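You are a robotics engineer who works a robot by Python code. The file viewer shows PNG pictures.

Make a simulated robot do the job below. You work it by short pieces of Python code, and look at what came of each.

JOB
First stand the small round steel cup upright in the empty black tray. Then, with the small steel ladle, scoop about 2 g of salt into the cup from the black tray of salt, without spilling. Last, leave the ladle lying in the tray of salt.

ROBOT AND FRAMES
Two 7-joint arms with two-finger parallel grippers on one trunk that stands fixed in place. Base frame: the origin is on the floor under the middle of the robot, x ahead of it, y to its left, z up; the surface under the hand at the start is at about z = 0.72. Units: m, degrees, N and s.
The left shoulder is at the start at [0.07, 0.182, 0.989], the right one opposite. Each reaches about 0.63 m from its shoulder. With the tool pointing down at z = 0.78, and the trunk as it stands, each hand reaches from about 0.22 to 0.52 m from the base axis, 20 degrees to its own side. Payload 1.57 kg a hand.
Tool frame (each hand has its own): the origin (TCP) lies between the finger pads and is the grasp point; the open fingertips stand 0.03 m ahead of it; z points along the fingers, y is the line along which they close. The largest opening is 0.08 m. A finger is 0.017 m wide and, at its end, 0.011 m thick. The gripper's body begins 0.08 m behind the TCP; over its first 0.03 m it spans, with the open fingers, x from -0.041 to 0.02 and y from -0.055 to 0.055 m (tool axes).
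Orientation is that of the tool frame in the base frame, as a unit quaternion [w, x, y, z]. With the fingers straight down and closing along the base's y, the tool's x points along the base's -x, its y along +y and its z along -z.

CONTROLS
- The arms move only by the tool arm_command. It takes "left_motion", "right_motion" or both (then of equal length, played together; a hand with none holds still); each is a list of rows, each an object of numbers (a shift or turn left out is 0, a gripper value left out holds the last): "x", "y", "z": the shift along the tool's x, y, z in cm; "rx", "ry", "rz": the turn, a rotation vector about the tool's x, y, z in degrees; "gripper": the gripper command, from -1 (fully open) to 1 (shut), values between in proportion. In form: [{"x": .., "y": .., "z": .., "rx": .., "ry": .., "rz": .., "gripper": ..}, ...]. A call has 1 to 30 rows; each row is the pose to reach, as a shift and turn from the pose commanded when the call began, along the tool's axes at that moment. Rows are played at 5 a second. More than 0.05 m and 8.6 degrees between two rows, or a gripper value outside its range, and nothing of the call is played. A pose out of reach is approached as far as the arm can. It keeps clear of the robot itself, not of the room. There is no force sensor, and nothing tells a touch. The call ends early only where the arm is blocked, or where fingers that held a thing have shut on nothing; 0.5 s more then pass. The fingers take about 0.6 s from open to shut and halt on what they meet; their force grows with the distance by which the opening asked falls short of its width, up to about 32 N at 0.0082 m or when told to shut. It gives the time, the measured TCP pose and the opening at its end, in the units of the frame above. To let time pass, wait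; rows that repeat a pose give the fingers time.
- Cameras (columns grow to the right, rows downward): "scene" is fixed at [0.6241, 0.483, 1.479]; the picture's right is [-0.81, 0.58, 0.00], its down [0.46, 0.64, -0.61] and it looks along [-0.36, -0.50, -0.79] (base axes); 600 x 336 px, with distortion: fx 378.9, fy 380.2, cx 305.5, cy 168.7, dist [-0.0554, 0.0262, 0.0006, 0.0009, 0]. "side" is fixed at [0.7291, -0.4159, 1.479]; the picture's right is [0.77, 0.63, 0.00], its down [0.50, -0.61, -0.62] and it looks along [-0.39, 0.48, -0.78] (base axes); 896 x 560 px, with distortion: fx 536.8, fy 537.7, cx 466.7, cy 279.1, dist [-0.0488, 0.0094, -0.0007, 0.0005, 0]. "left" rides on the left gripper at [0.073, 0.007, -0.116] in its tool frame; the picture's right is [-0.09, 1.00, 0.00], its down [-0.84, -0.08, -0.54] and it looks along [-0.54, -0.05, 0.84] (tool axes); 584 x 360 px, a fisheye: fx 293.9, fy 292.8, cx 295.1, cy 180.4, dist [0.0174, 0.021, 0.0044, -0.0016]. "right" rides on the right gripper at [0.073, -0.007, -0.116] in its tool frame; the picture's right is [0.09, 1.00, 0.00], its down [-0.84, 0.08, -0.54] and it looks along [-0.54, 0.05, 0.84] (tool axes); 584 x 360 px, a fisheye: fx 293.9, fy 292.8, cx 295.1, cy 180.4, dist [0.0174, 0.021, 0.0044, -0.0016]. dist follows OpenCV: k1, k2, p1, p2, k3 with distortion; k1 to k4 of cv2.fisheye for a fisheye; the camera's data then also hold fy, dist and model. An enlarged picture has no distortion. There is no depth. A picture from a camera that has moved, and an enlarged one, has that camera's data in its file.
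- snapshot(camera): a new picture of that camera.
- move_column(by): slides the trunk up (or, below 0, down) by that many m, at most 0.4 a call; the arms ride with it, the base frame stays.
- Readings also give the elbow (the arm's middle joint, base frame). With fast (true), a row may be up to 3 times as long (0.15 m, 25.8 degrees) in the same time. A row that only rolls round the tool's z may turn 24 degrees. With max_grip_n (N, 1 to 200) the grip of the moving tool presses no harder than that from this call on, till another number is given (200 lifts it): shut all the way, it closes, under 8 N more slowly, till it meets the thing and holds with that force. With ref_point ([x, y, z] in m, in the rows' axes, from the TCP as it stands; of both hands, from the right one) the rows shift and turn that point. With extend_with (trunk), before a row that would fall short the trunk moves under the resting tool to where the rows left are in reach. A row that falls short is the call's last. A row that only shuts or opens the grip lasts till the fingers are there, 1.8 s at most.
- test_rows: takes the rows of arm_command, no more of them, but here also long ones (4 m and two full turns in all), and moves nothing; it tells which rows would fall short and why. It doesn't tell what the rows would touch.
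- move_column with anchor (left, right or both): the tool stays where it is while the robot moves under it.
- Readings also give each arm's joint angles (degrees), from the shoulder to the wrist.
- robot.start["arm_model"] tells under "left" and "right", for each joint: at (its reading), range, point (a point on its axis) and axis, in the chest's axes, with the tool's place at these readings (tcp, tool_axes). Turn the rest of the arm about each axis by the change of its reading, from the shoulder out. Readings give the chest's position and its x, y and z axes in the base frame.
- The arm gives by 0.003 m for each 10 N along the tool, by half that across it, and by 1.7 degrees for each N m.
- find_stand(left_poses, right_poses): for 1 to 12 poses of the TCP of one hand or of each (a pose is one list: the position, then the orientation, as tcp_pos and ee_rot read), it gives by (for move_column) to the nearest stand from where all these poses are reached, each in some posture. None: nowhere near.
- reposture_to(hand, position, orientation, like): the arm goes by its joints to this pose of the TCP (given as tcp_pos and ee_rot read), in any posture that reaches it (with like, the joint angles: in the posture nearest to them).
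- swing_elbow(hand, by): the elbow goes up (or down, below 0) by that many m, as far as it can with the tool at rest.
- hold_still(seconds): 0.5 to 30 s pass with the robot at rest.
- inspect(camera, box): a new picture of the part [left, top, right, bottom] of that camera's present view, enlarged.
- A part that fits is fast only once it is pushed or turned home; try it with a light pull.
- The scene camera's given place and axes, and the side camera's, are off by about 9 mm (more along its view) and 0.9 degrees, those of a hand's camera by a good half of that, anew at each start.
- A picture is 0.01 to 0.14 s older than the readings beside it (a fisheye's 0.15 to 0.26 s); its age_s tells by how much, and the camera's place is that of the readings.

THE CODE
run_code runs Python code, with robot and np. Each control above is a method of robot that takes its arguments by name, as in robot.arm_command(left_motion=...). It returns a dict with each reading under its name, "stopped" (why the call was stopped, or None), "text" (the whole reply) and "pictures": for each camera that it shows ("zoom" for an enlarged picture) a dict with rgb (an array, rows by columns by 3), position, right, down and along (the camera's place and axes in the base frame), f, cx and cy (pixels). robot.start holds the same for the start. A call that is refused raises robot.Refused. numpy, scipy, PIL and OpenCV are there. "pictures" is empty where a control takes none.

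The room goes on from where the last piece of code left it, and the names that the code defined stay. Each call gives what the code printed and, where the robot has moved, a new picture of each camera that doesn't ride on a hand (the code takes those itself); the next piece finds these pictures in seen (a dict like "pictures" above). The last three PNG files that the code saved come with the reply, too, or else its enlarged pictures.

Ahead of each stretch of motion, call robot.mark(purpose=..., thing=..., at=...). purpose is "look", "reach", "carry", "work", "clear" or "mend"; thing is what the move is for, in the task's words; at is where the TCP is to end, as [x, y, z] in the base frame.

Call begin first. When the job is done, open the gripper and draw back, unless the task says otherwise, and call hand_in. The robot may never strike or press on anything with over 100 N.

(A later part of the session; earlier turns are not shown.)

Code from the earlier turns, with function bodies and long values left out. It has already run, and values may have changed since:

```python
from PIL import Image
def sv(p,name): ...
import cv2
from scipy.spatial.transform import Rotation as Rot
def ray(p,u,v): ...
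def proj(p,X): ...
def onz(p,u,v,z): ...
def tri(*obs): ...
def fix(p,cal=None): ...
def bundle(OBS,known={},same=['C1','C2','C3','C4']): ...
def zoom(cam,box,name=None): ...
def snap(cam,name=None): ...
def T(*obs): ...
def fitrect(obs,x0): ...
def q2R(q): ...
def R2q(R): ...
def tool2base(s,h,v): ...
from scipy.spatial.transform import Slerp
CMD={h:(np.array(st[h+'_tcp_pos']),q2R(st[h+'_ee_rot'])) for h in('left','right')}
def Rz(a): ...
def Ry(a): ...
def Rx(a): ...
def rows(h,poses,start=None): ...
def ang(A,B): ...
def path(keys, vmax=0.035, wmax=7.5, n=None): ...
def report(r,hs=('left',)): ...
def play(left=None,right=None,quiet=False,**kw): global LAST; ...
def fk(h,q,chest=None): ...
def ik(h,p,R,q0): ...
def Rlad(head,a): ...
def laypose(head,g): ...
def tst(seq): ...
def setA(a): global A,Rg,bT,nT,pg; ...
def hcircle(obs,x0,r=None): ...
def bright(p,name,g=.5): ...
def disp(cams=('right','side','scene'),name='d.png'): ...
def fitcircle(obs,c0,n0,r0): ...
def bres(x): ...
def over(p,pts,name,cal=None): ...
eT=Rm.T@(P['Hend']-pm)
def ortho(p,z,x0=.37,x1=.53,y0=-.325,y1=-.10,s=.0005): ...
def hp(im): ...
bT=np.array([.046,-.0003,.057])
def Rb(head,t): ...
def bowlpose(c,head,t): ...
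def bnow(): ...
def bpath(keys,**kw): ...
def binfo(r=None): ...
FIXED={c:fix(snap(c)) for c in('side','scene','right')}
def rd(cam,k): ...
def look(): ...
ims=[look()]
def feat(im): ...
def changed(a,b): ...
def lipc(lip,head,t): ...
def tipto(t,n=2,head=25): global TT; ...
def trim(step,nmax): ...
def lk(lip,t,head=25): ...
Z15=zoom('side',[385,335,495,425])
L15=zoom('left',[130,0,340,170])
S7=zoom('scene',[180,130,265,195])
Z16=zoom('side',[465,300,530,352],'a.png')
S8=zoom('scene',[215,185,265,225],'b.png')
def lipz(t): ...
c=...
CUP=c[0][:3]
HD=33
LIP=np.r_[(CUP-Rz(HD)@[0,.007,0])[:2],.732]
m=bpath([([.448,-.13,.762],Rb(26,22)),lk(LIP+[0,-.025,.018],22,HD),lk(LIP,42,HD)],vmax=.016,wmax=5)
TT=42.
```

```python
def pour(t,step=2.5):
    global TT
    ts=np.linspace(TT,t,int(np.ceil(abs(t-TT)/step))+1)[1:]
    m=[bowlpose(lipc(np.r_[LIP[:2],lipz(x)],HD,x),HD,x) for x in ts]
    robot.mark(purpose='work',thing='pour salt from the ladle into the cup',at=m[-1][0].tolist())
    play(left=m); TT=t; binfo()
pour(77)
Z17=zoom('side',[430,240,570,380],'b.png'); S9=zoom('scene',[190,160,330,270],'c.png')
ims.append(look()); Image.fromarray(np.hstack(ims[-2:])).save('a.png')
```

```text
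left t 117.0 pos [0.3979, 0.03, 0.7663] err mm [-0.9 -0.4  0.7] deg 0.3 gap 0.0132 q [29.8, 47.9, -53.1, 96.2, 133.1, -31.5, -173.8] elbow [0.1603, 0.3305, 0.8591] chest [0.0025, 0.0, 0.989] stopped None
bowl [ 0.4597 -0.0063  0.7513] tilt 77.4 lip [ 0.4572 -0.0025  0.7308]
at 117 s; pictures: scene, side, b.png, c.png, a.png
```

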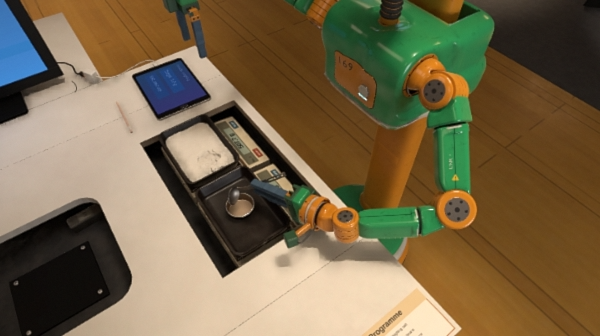

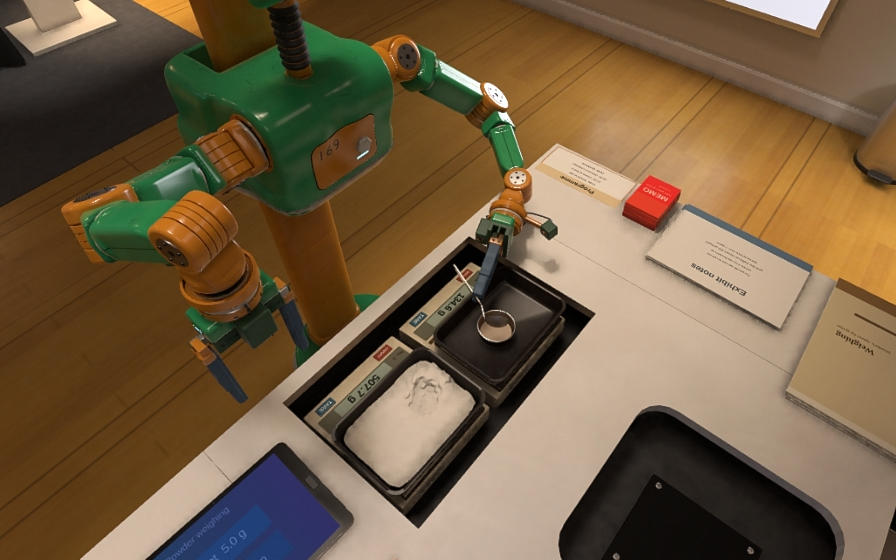

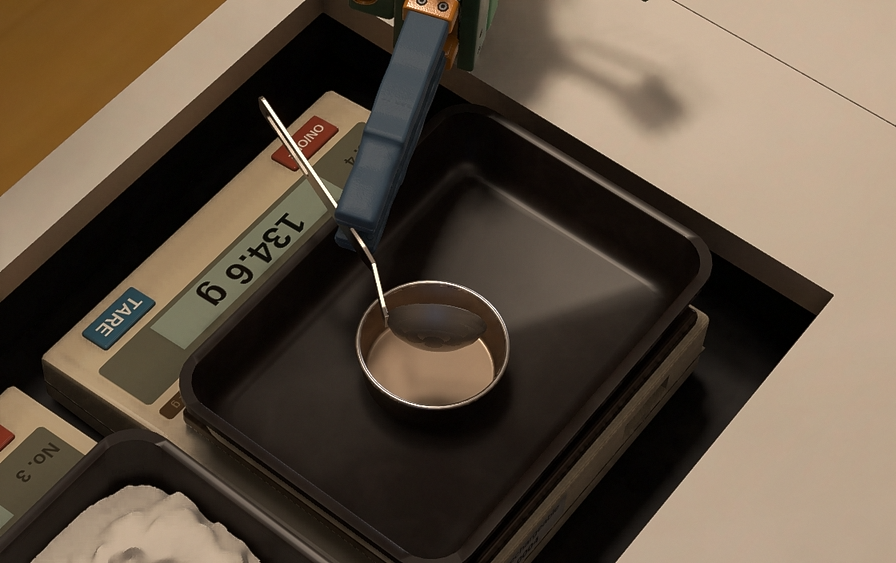

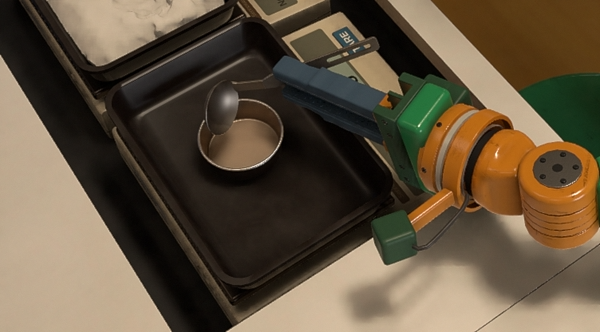

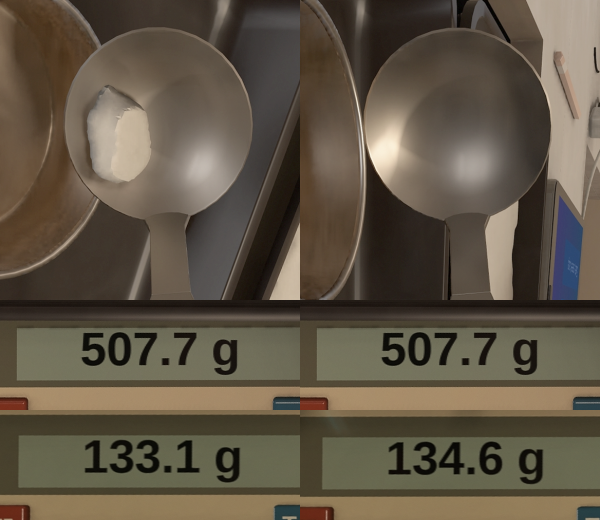

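```python
LAST=robot.hold_still(seconds=1.5)
Z16=zoom('side',[465,300,530,352],'a.png'); S8=zoom('scene',[215,185,265,225],'b.png'); disp(('right','side'))
```

```text
at 118 s; pictures: scene, side, a.png, b.png, d.png
```

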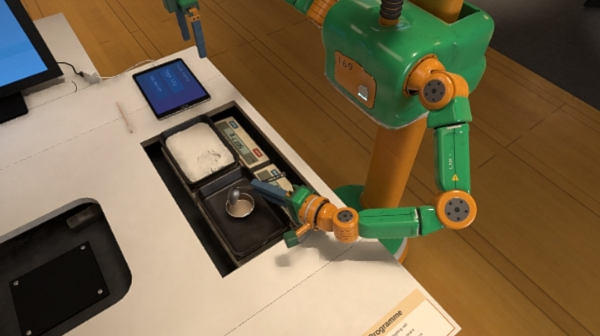

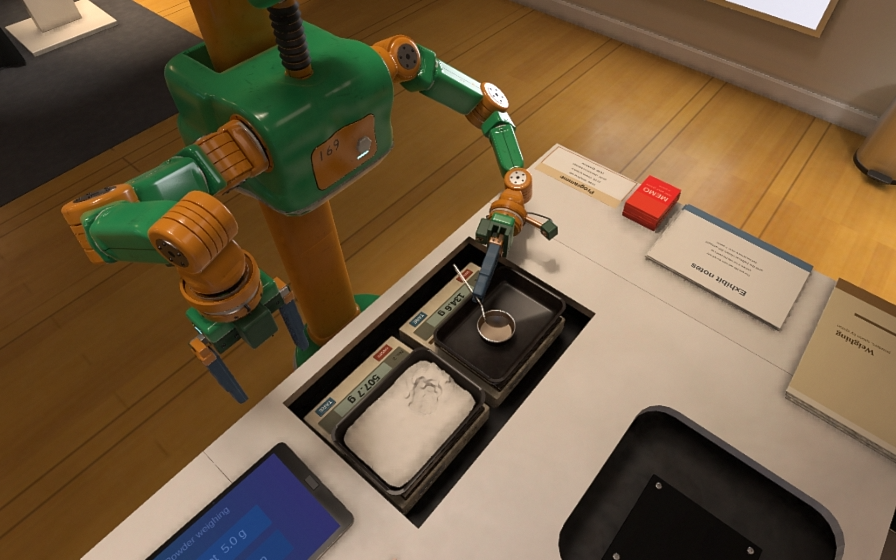

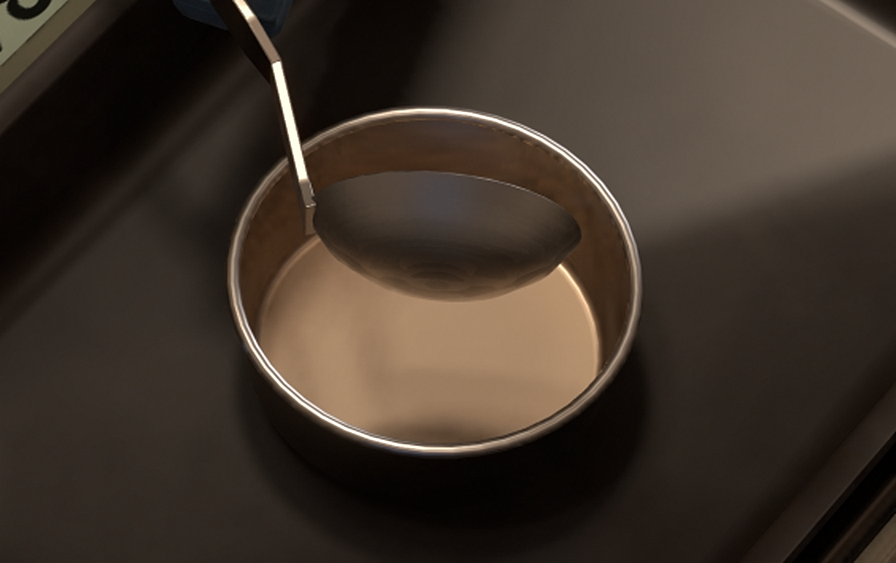

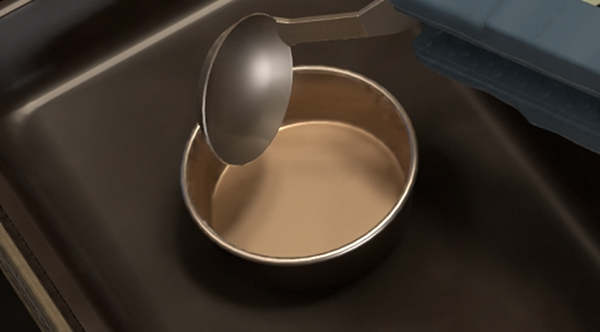

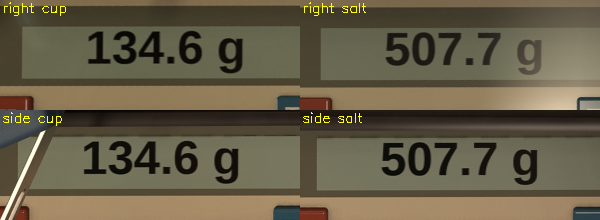

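```python
c=proj(FIXED['right'],CUP)[0]; R7=zoom('right',[c[0]-40,c[1]-40,c[0]+40,c[1]+40]); bright(R7,'a.png',.7)
L15=zoom('left',[130,0,340,170]); bright(L15,'b.png',.7)
```

```text
at 118 s; pictures: a.png, b.png
```

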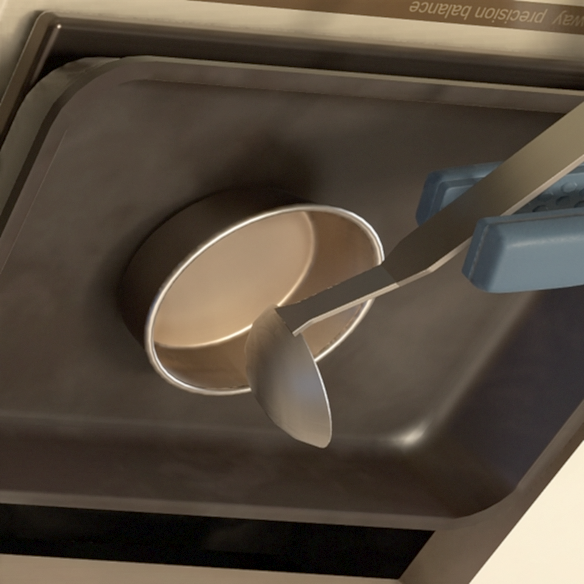

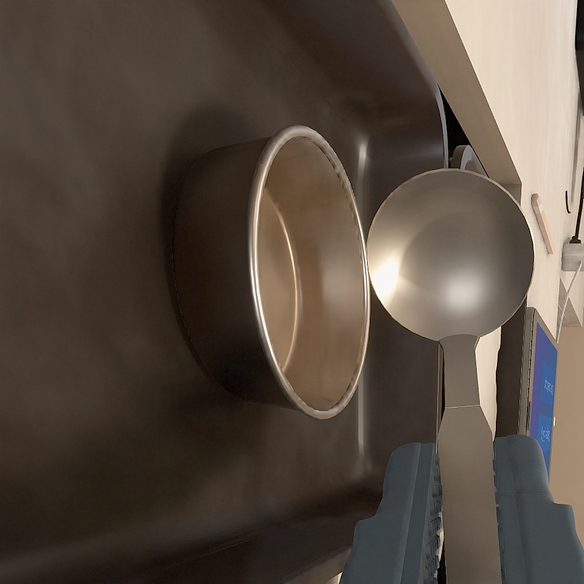

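```python
H2=36; d=Rz(H2)@[0,1.,0]; E=np.array([.456,-.241,0])
def at(s,z): return E+d*s+[0,0,z]
m1=bpath([lk(LIP+[0,-.015,.02],66,HD),lk([.458,-.15,.752],54,35),lk(at(-.008,.73),51,H2)],vmax=.028)
save=CMD['left']; CMD['left']=(m1[-1][0],m1[-1][1])
m2=bpath([lk(at(0,.712),51,H2),lk(at(.014,.7048),51,H2),lk(at(.023,.7048),47,H2),lk(at(.035,.713),32,H2),lk(at(.048,.738),30,H2)],vmax=.006,wmax=4)
CMD['left']=save
t=robot.test_rows(left_motion=rows('left',m1[1::2]+m2))['text']; print(len(m1),len(m2),t)
if 'every row' in t:
    robot.mark(purpose='carry',thing='small steel ladle back to the salt',at=m1[-1][0].tolist())
    r=play(left=m1)
    if not r['stopped']:
        robot.mark(purpose='work',thing='scoop a pinch more salt with the ladle',at=m2[-1][0].tolist())
        play(left=m2); binfo(); TT=30.; LIP2=at(.048,.738)
        ims.append(look()); LAST=robot.hold_still(seconds=1.5)
        ims.append(look()); Image.fromarray(np.hstack(ims[-2:])).save('a.png')
        Z14=zoom('side',[350,340,490,460],'b.png')
```

```text
12 18 left hand would fall short: row 20, 21, 22 (row 20: joint 2 at its end (1 is at the shoulder); short by 0.004 m and 2.0 degrees; another posture of the arm reaches the last pose; with extend_with the robot looks for a place from which the rows are in reach)
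at 118 s; pictures: scene, side
```

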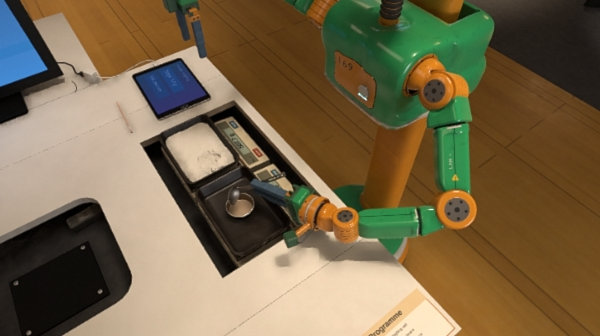

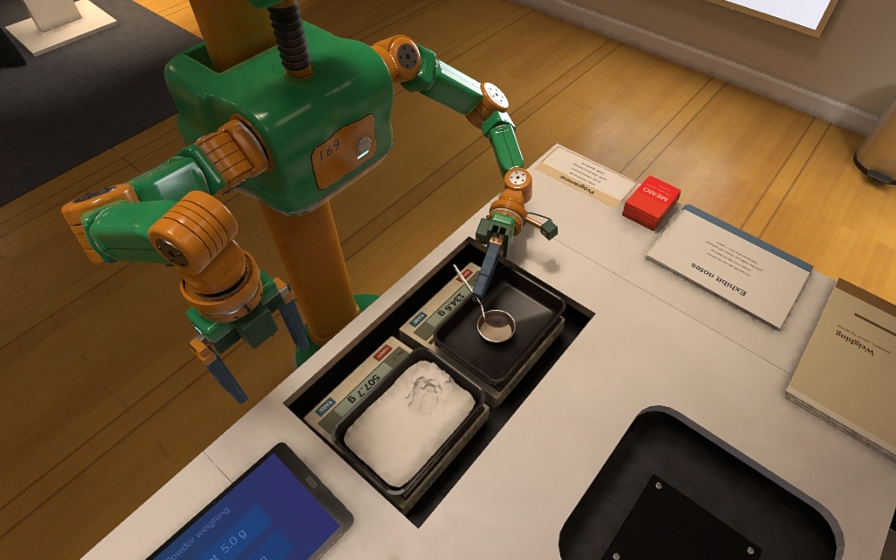

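```python
H2=32; d=Rz(H2)@[0,1.,0]; E=np.array([.452,-.240,0])
m1=bpath([lk(LIP+[0,-.015,.02],66,HD),lk([.456,-.15,.752],54,H2),lk(at(-.008,.73),51,H2)],vmax=.028)
save=CMD['left']; CMD['left']=(m1[-1][0],m1[-1][1])
LIP2=np.array([.430,-.185,.738])
m2=bpath([lk(at(0,.712),51,H2),lk(at(.014,.7048),51,H2),lk(at(.023,.7048),47,H2),lk(at(.035,.712),36,H2),lk(LIP2,32,H2)],vmax=.006,wmax=4)
CMD['left']=save
t=robot.test_rows(left_motion=rows('left',m1[1::2]+m2))['text']; print(len(m1),len(m2),t)
if 'every row' in t:
    robot.mark(purpose='carry',thing='small steel ladle back to the salt',at=m1[-1][0].tolist())
    r=play(left=m1)
    if not r['stopped']:
        robot.mark(purpose='work',thing='scoop a pinch more salt with the ladle',at=m2[-1][0].tolist())
        play(left=m2); binfo(); TT=32.
        ims.append(look()); LAST=robot.hold_still(seconds=1.0)
        ims.append(look()); Image.fromarray(np.hstack(ims[-2:])).save('a.png')
        Z14=zoom('side',[350,340,490,460],'b.png')
```

```text
12 18 every row is in reach
left t 121.8 pos [0.41, -0.2324, 0.7907] err mm [ 0.8 -0.9  2.6] deg 0.26 gap 0.0132 q [72.1, -13.3, -82.1, 56.1, 77.1, -38.1, -90.4] elbow [0.2664, 0.1094, 0.9279] chest [0.003, -0.0023, 0.989] stopped None
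left t 125.9 pos [0.3946, -0.1886, 0.8073] err mm [ 0.5 -1.1  2. ] deg 0.35 gap 0.0132 q [82.1, -13.8, -78.8, 54.6, 85.3, -62.5, -87.0] elbow [0.278, 0.108, 0.9635] chest [0.0031, -0.0022, 0.989] stopped None
bowl [ 0.4401 -0.2016  0.7514] tilt 32.6 lip [ 0.4308 -0.1865  0.7401]
at 127 s; pictures: scene, side, a.png, b.png
```

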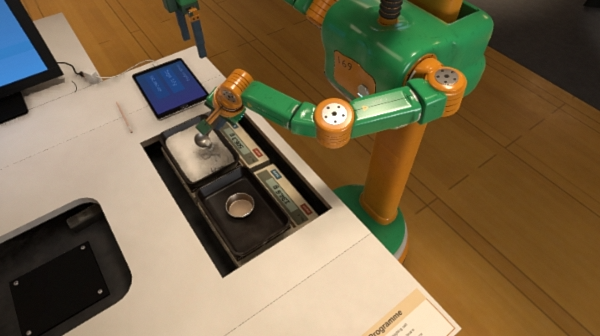

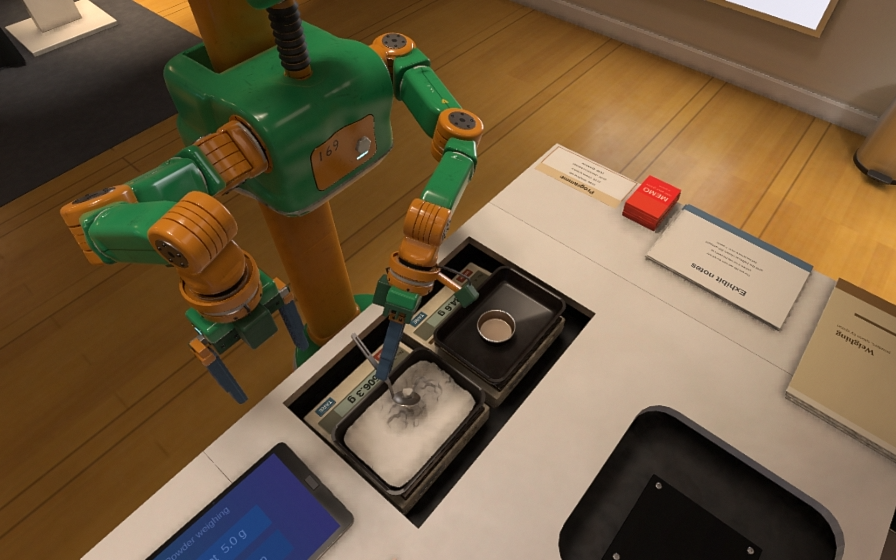

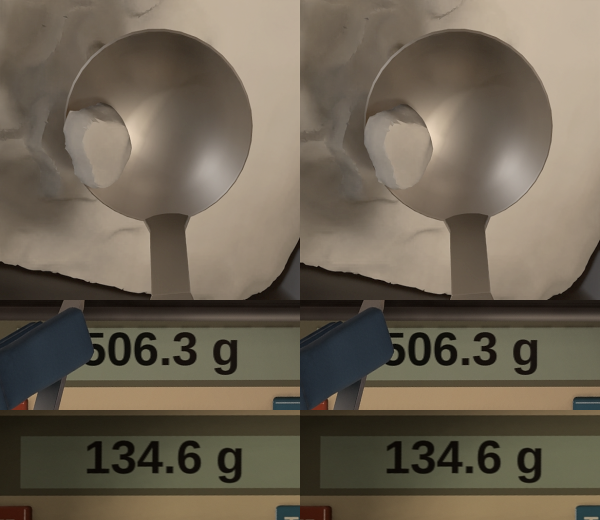

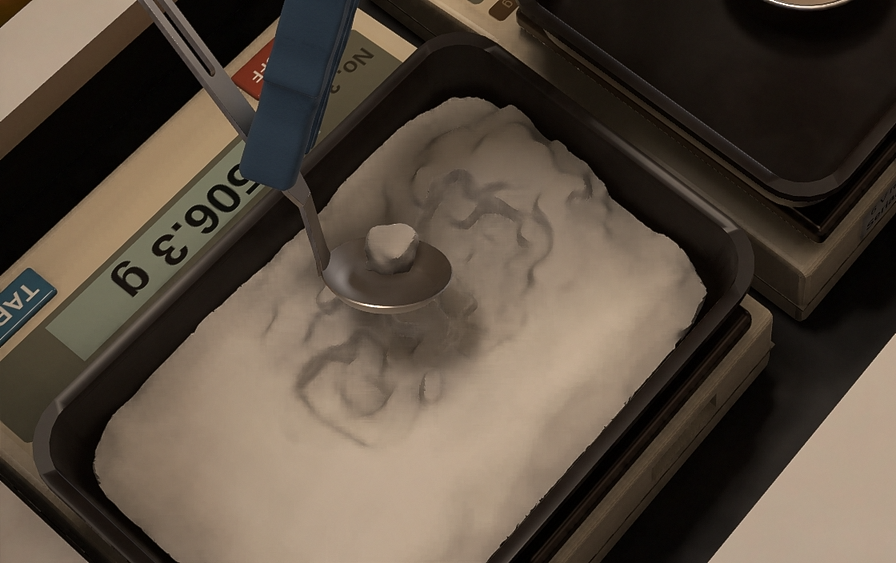

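```python
LIPCUP=LIP.copy(); LIP=LIP2.copy()
def feat(im):
    g=cv2.GaussianBlur(im[28:75,130:210].astype('f4').mean(2),(0,0),1.2); lo,hi=np.percentile(g,[3,80]); return (g-lo)/(hi-lo)
def trim(steps):
    ref=rd('side','salt')
    for s in steps:
        tipto(TT+s,3,H2)
        dd=changed(ref,rd('side','salt')); print(TT,dd,LAST['time_s'])
        if dd>12: break
    binfo(); ims.append(look()); Image.fromarray(np.hstack(ims[-2:])).save('a.png')
robot.mark(purpose='work',thing='tip excess salt from the ladle back into the tray',at=bowlpose(lipc(LIP,H2,55),H2,55)[0].tolist())
trim([6,4,3,2,2,2])
```

```text
38.0 0 128.0
42.0 203 129.8
bowl [ 0.4392 -0.1967  0.7532] tilt 42.3 lip [ 0.431  -0.1836  0.7391]
at 130 s; pictures: scene, side, a.png
```

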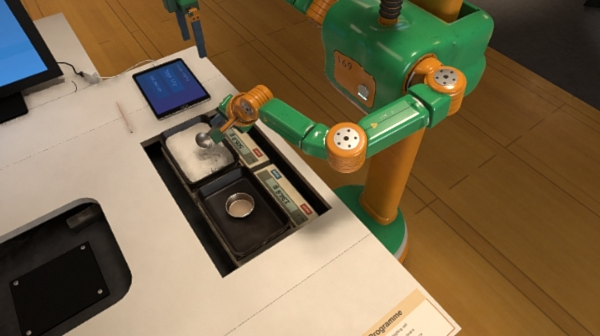

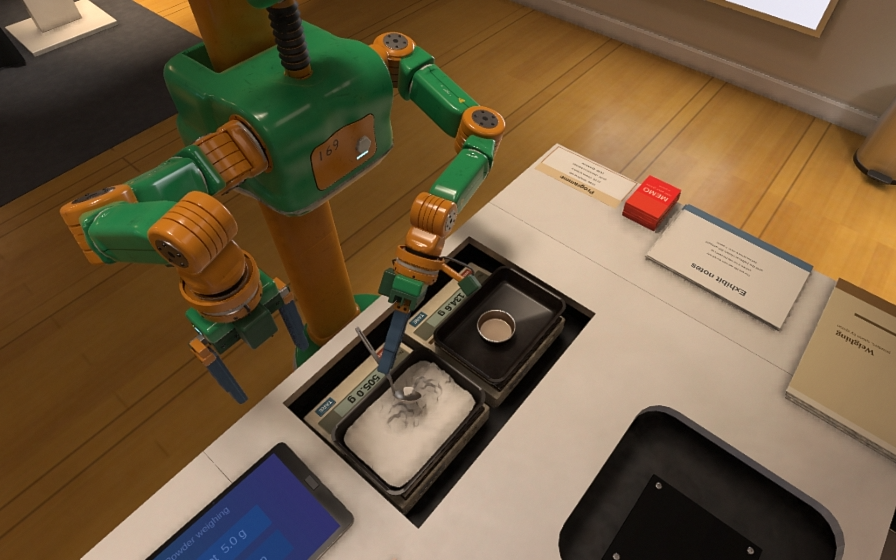

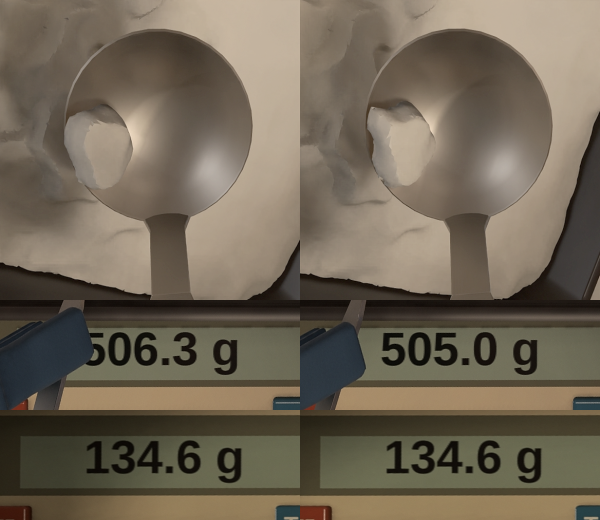

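```python
LAST=robot.hold_still(seconds=1.5)
ims.append(look()); Image.fromarray(np.hstack(ims[-2:])).save('a.png')
```

```text
at 131 s; pictures: scene, side, a.png
```

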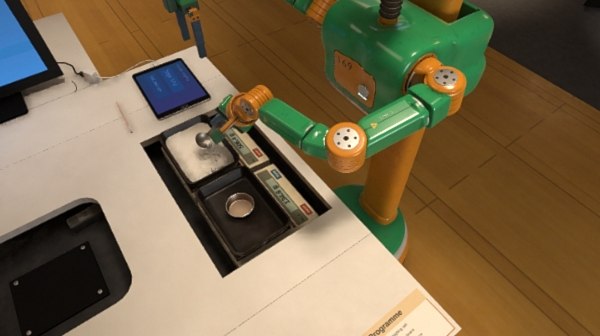

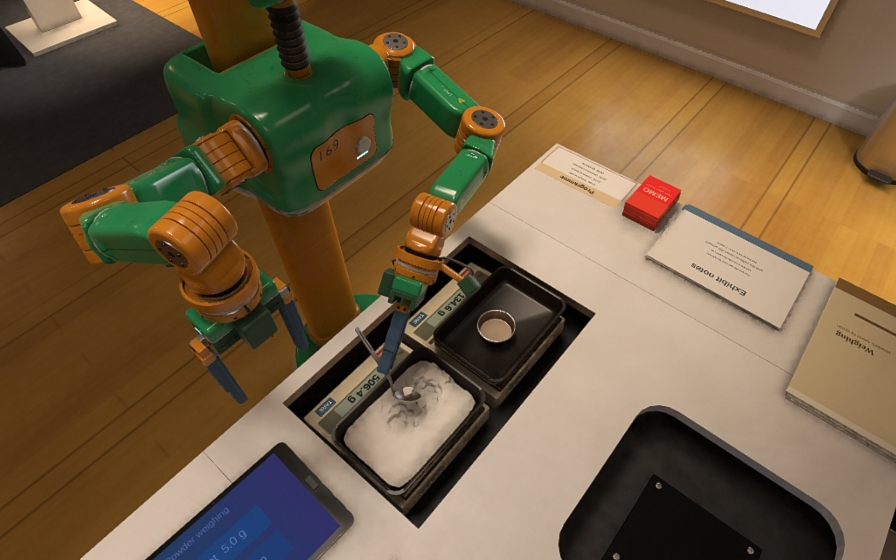

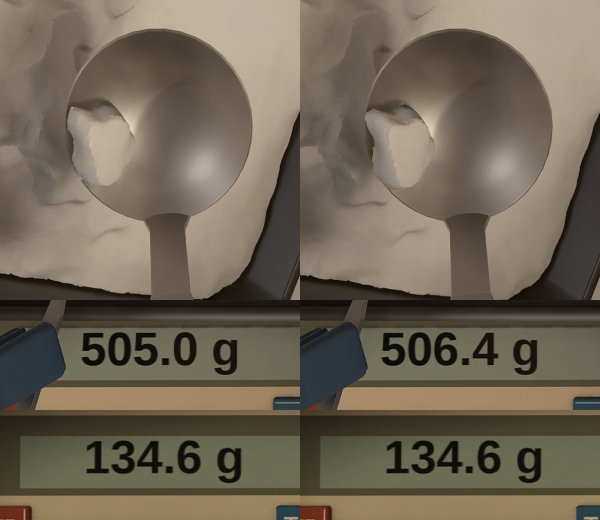

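```python
def trim(steps):
    ref=rd('side','salt')
    for s in steps:
        tipto(TT+s,3,H2)
        dd=changed(ref,rd('side','salt')); print(TT,dd,LAST['time_s'])
        if dd>12:
            robot.hold_still(seconds=1.0); break
    binfo(); ims.append(look()); Image.fromarray(np.hstack(ims[-2:])).save('a.png')
trim([3,3,2,2,2,2])
```

```text
45.0 0 132.4
48.0 0 133.5
50.0 419 134.4
bowl [ 0.4382 -0.1967  0.7551] tilt 50.2 lip [ 0.431  -0.1854  0.739 ]
at 136 s; pictures: scene, side, a.png
```

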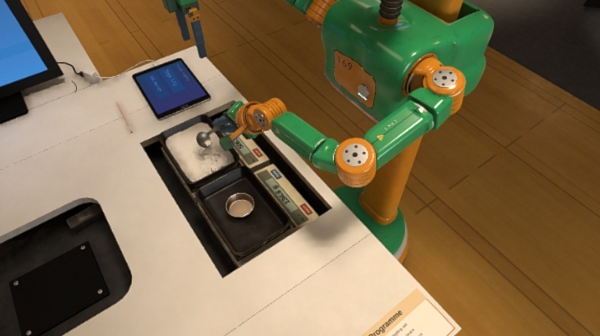

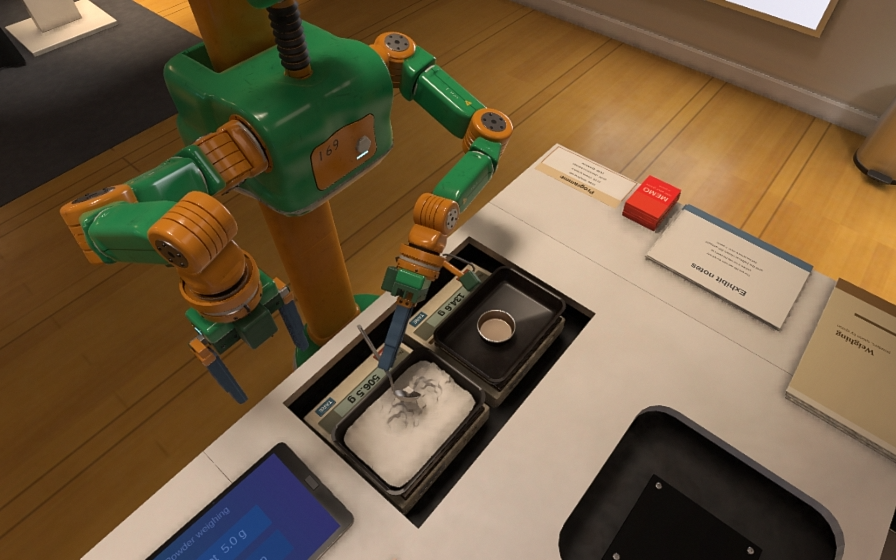

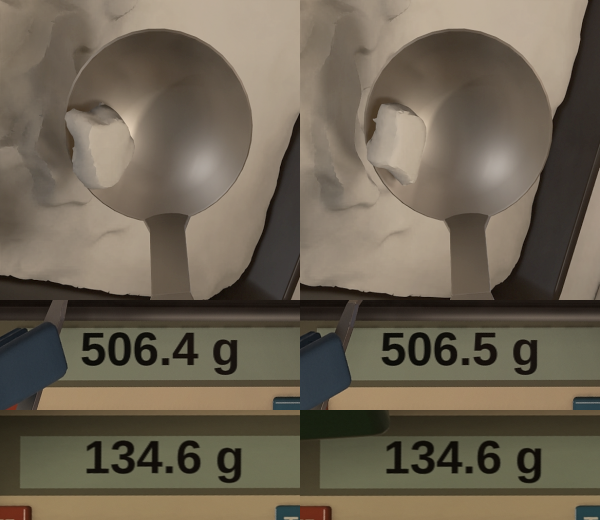

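```python
trim([1.5]*8)
```

```text
51.5 0 136.8
53.0 0 137.5
54.5 0 138.5
56.0 0 139.4
57.5 0 140.5
59.0 622 141.2
bowl [ 0.4365 -0.194   0.7572] tilt 59.4 lip [ 0.4308 -0.1849  0.7391]
at 143 s; pictures: scene, side, a.png
```

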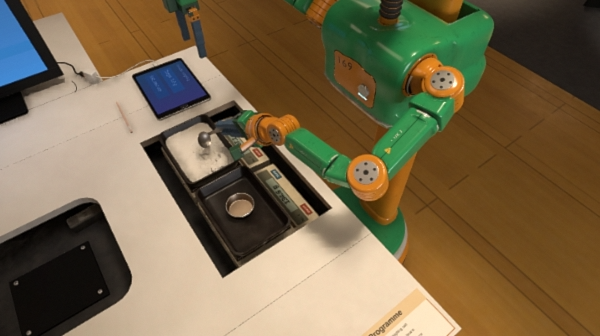

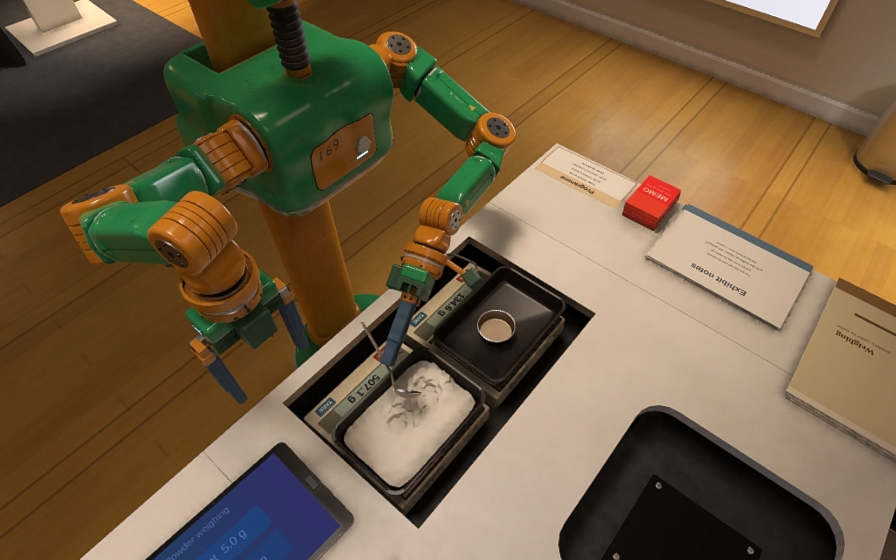

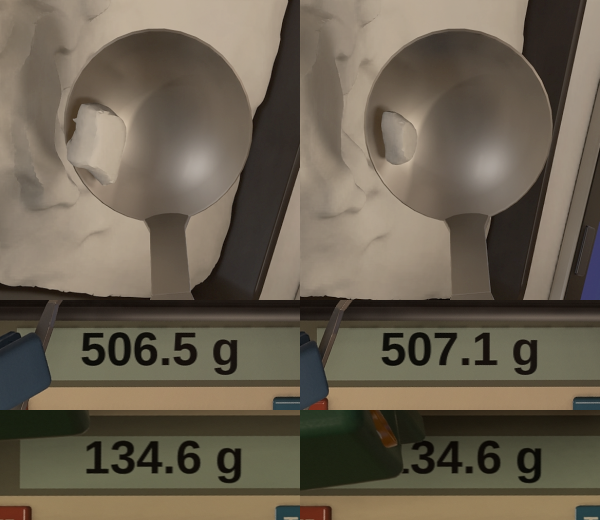

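```python
m=bpath([lk(LIP+[.001,.008,.006],38,H2),lk([.445,-.10,.755],28,HD),lk(LIPCUP+[0,-.022,.016],30,HD),lk(LIPCUP,44,HD)],vmax=.016,wmax=5)
LIP=LIPCUP.copy()
t=robot.test_rows(left_motion=rows('left',m+[bowlpose(lipc(np.r_[LIP[:2],lipz(x)],HD,x),HD,x) for x in(60,78)]))['text']; print(len(m),t)
if 'every row' in t:
    robot.mark(purpose='carry',thing='salt in the ladle to the cup',at=m[-1][0].tolist())
    r=play(left=m); binfo(); TT=44.
    ims.append(look())
    if not r['stopped']:
        pour(78)
        LAST=robot.hold_still(seconds=1.0)
    Z17=zoom('side',[455,290,540,360],'b.png')
    ims.append(look()); Image.fromarray(np.hstack(ims[-2:])).save('a.png')
```

```text
19 every row is in reach
left t 147.2 pos [0.4156, 0.0065, 0.7964] err mm [1.  0.4 2.1] deg 0.27 gap 0.0132 q [70.5, 39.7, -74.4, 97.8, 93.4, -52.3, -102.3] elbow [0.2452, 0.3062, 0.9337] chest [0.0022, -0.0017, 0.9882] stopped None
bowl [ 0.4671 -0.0142  0.7486] tilt 44.1 lip [ 0.4588 -0.0016  0.734 ]
left t 150.2 pos [0.3989, 0.0324, 0.7679] err mm [0.4 1.5 1.4] deg 0.11 gap 0.0132 q [25.5, 44.9, -45.7, 94.8, 127.5, -36.0, -171.4] elbow [0.1551, 0.3246, 0.8463] chest [0.0018, -0.0014, 0.9882] stopped None
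bowl [ 0.4606 -0.0045  0.754 ] tilt 78.3 lip [ 0.4583 -0.0009  0.7334]
at 151 s; pictures: scene, side, b.png, a.png
```

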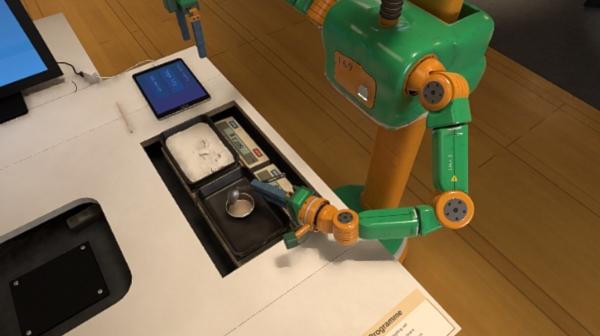

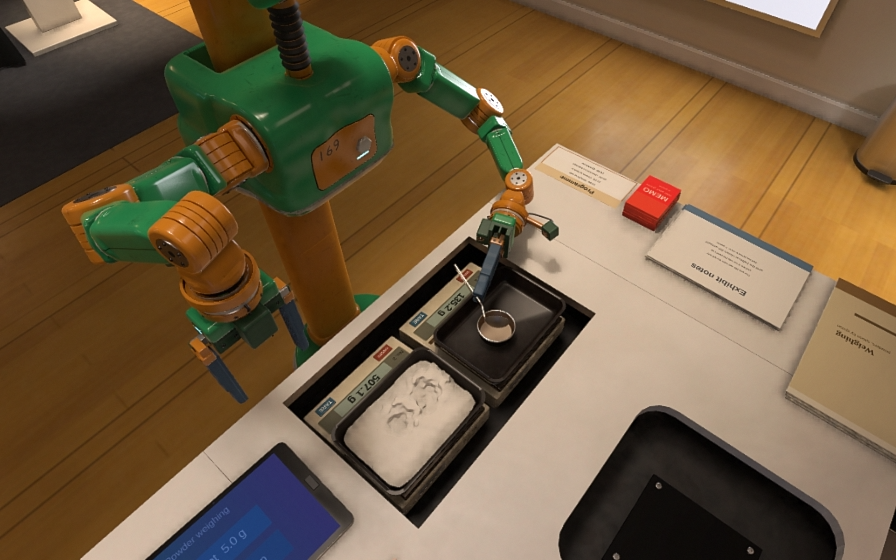

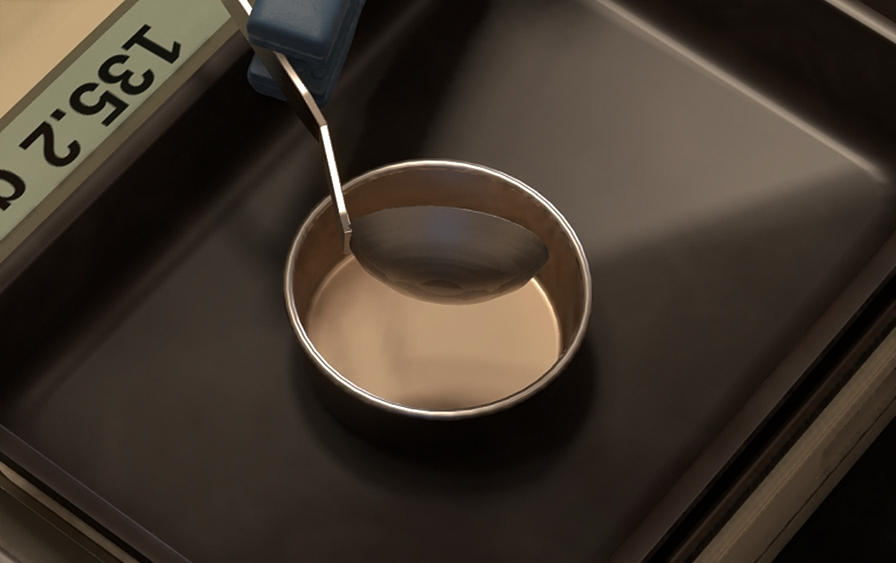

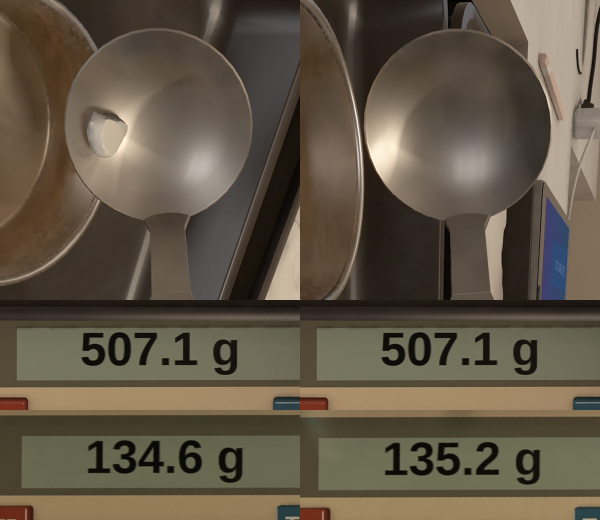

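```python
cT=np.array([-.008,0,.03])
def cpath(keys,**kw): return [[p-R@cT,R,None] for p,R,_ in path([(CMD['left'][0]+CMD['left'][1]@cT,CMD['left'][1])]+[(np.array(p,float),R) for p,R in keys],**kw)]
R0=CMD['left'][1]; c0=CMD['left'][0]+R0@cT; print(c0)
cands={}
for lh in(-58,-62,-66,-70):
  for g in([.455,-.205],[.452,-.195]):
    Rl=Rlad(lh,43); S=Slerp([0,1],Rot.from_matrix([R0,Rl]))
    m=cpath([(c0+[.004,-.025,.025],S(.15).as_matrix()),([g[0]-.008,g[1]+.035,.765],S(.9).as_matrix()),([g[0],g[1],.732],Rl)],vmax=.028)
    e=m[-1][0]+[0,0,-.016]
    t=robot.test_rows(left_motion=rows('left',m+[(e,Rl),(e+[-.02,.04,.05],Rl),(e+[-.06,.20,.13],Rl)]))['text']; cands[(lh,g[1])]=m
    print(lh,g,len(m),t[:140])
for w in m: print(w[0]+w[1]@bT,w[0]+w[1]@eT,min((w[0]+w[1]@[x,y,-.08])[2] for x in(-.041,.02) for y in(-.045,.045)).round(3))
```

```text
[0.4008 0.0005 0.7608]
-58 [0.455, -0.205] 15 every row is in reach
-58 [0.452, -0.195] 15 every row is in reach
-62 [0.455, -0.205] 15 left hand would fall short: row 15, 16 (row 15: joint 7 at its end (1 is at the shoulder); short by 0.011 m and 2.0 degrees; another posture
-62 [0.452, -0.195] 15 every row is in reach
-66 [0.455, -0.205] 15 left hand would fall short: row 12, 13, 14, 15, 16, 17, 18 (row 12: joint 7 at its end (1 is at the shoulder); short by 0.007 m and 3.0 degr
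-66 [0.452, -0.195] 15 left hand would fall short: row 13, 14, 15, 16, 18 (row 13: joint 7 at its end (1 is at the shoulder); short by 0.019 m and 6.0 degrees; ano
-70 [0.455, -0.205] 15 left hand would fall short: row 9, 10, 11, 12, 13, 14, 15, 16, 17, 18 (row 9: joint 7 at its end (1 is at the shoulder); short by 0.005 m an
-70 [0.452, -0.195] 15 left hand would fall short: row 9, 10, 11, 12, 13, 14, 15, 16, 17, 18 (row 9: joint 7 at its end (1 is at the shoulder); short by 0.005 m an
[ 0.4611 -0.0122  0.7611] [0.341  0.0225 0.7784] 0.747
[ 0.4625 -0.0251  0.7778] [0.3432 0.0147 0.7885] 0.761
[ 0.4642 -0.0418  0.7878] [0.3469 0.0048 0.7908] 0.769
[ 0.4658 -0.0587  0.7917] [ 0.3517 -0.0049  0.7877] 0.772
[ 0.4672 -0.0756  0.7948] [ 0.3573 -0.0144  0.7847] 0.776
[ 0.4684 -0.0925  0.797 ] [ 0.3636 -0.0239  0.7817] 0.781
[ 0.4694 -0.1097  0.7982] [ 0.3707 -0.0335  0.7788] 0.785
[ 0.4702 -0.1271  0.7983] [ 0.3783 -0.0435  0.7759] 0.79
[ 0.4707 -0.1449  0.7972] [ 0.3863 -0.0542  0.773 ] 0.795
[ 0.4709 -0.1632  0.795 ] [ 0.3946 -0.0658  0.7702] 0.8
[ 0.4709 -0.182   0.7916] [ 0.403  -0.0784  0.7673] 0.805
[ 0.4706 -0.2014  0.7868] [ 0.4114 -0.0923  0.7644] 0.81
[ 0.4709 -0.2219  0.7774] [ 0.4192 -0.1084  0.7576] 0.809
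[ 0.4717 -0.2401  0.7589] [ 0.4253 -0.124   0.7412] 0.797
[ 0.4721 -0.2493  0.7491] [ 0.4283 -0.1321  0.7327] 0.79
at 151 s; pictures: scene, side
```

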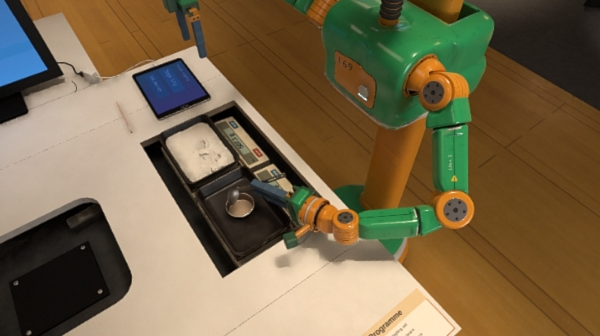

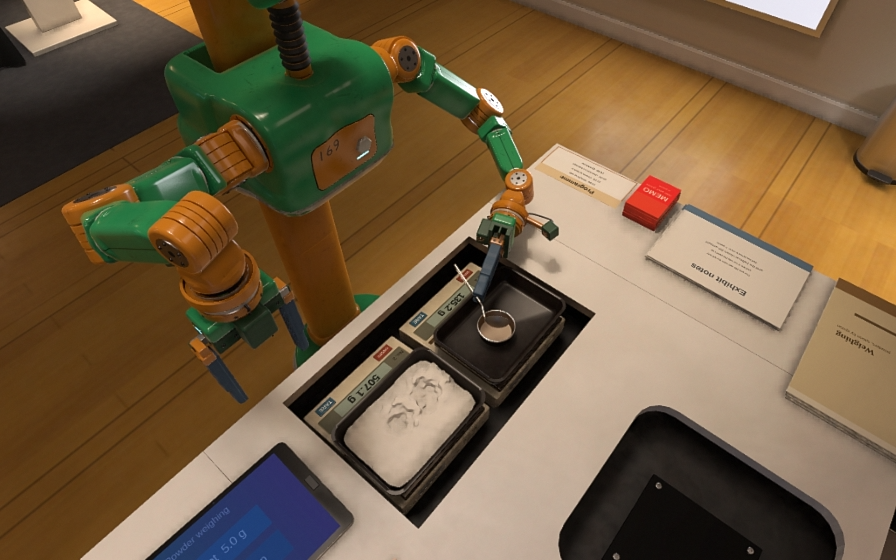

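```python
Rl=Rlad(-58,43); S=Slerp([0,1],Rot.from_matrix([R0,Rl])); g=[.450,-.203]
m=cpath([(c0+[.004,-.025,.025],S(.15).as_matrix()),([g[0]-.008,g[1]+.035,.765],S(.9).as_matrix()),([g[0],g[1],.732],Rl)],vmax=.028)
e=m[-1][0]+[0,0,-.0165]
t=robot.test_rows(left_motion=rows('left',m+[(e,Rl)]))['text']; print(t)
if 'every row' in t:
    robot.mark(purpose='carry',thing='small steel ladle into the tray of salt',at=e.tolist())
    r=play(left=m)
    if not r['stopped'] and np.linalg.norm(np.array(r['left_tcp_pos'])-m[-1][0])<.005:
        play(left=path([CMD['left'],(e,Rl)],n=4)); print(tool2base(LAST,'left',cT))
    Z14=zoom('side',[330,340,500,490],'a.png'); snap('left','b.png'); disp()
```

```text
every row is in reach
left t 154.7 pos [0.443, -0.192, 0.7621] err mm [ 0.7 -1.4  2.7] deg 0.46 gap 0.0132 q [72.3, -13.0, -83.9, 55.9, 59.8, -45.9, -165.5] elbow [0.2719, 0.113, 0.9282] chest [0.0034, -0.0018, 0.9892] stopped None
left t 156.5 pos [0.4428, -0.1907, 0.7442] err mm [ 0.5 -0.1  1.3] deg 0.15 gap 0.0132 q [70.0, -13.8, -84.8, 53.1, 59.5, -43.7, -167.1] elbow [0.2641, 0.1102, 0.9219] chest [0.0034, -0.0017, 0.9892] stopped None
[ 0.4506 -0.2031  0.7168]
at 164 s; pictures: scene, side, a.png, b.png, d.png
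```

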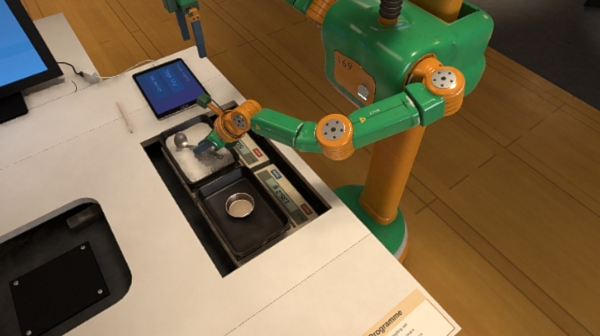

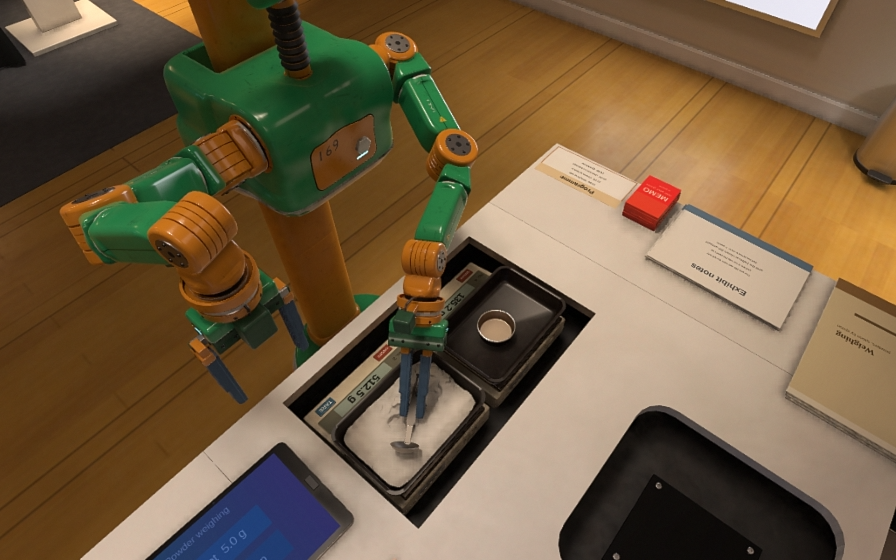

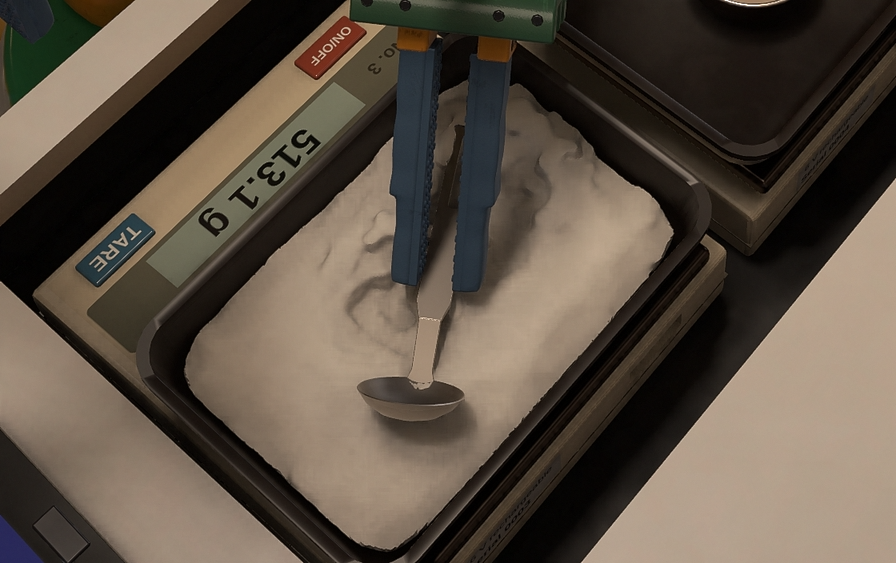

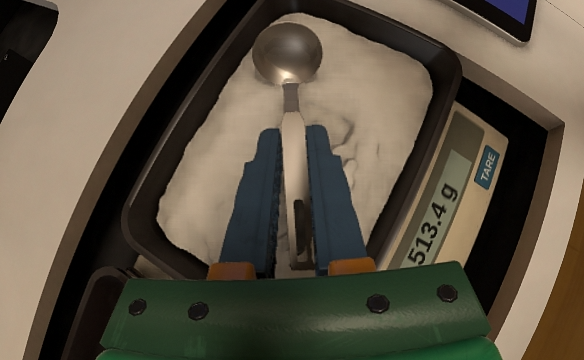

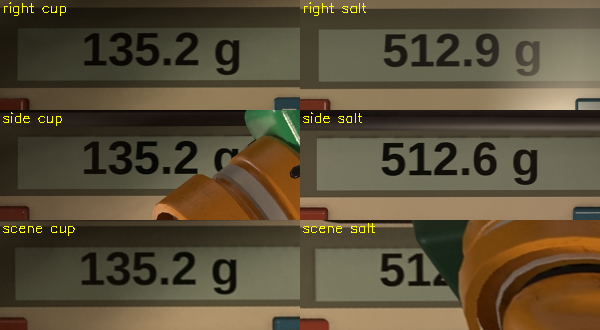

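```python
e2=e+[0,0,-.001]
m1=[[e2,Rl,None],[e2,Rl,.15]]
m2=path([(e2,Rl),(e2+[-.012,.02,.04],Rl),(np.array([.39,.06,.89]),Rlad(-35,25))],vmax=.035)
for i,w in enumerate(m2): w[2]=float(np.clip(.15-(i-2)*.3,-1,.15))
t=robot.test_rows(left_motion=rows('left',m1+m2))['text']; print(t)
if 'every row' in t:
    robot.mark(purpose='clear',thing='small steel ladle',at=m2[-1][0].tolist())
    play(left=m1+m2)
    Z14=zoom('side',[310,250,590,510],'a.png'); Z16=zoom('side',[465,300,530,352],'b.png'); disp(('side',))
```

```text
every row is in reach
left t 168.8 pos [0.3915, 0.0605, 0.8903] err mm [1.5 0.5 0.3] deg 0.5 gap 0.0799 q [91.0, 35.4, -66.5, 112.7, 83.2, -92.8, -139.4] elbow [0.2582, 0.2939, 1.0014] chest [0.0024, -0.0005, 0.9891] stopped None
at 169 s; pictures: scene, side, a.png, b.png, d.png
```

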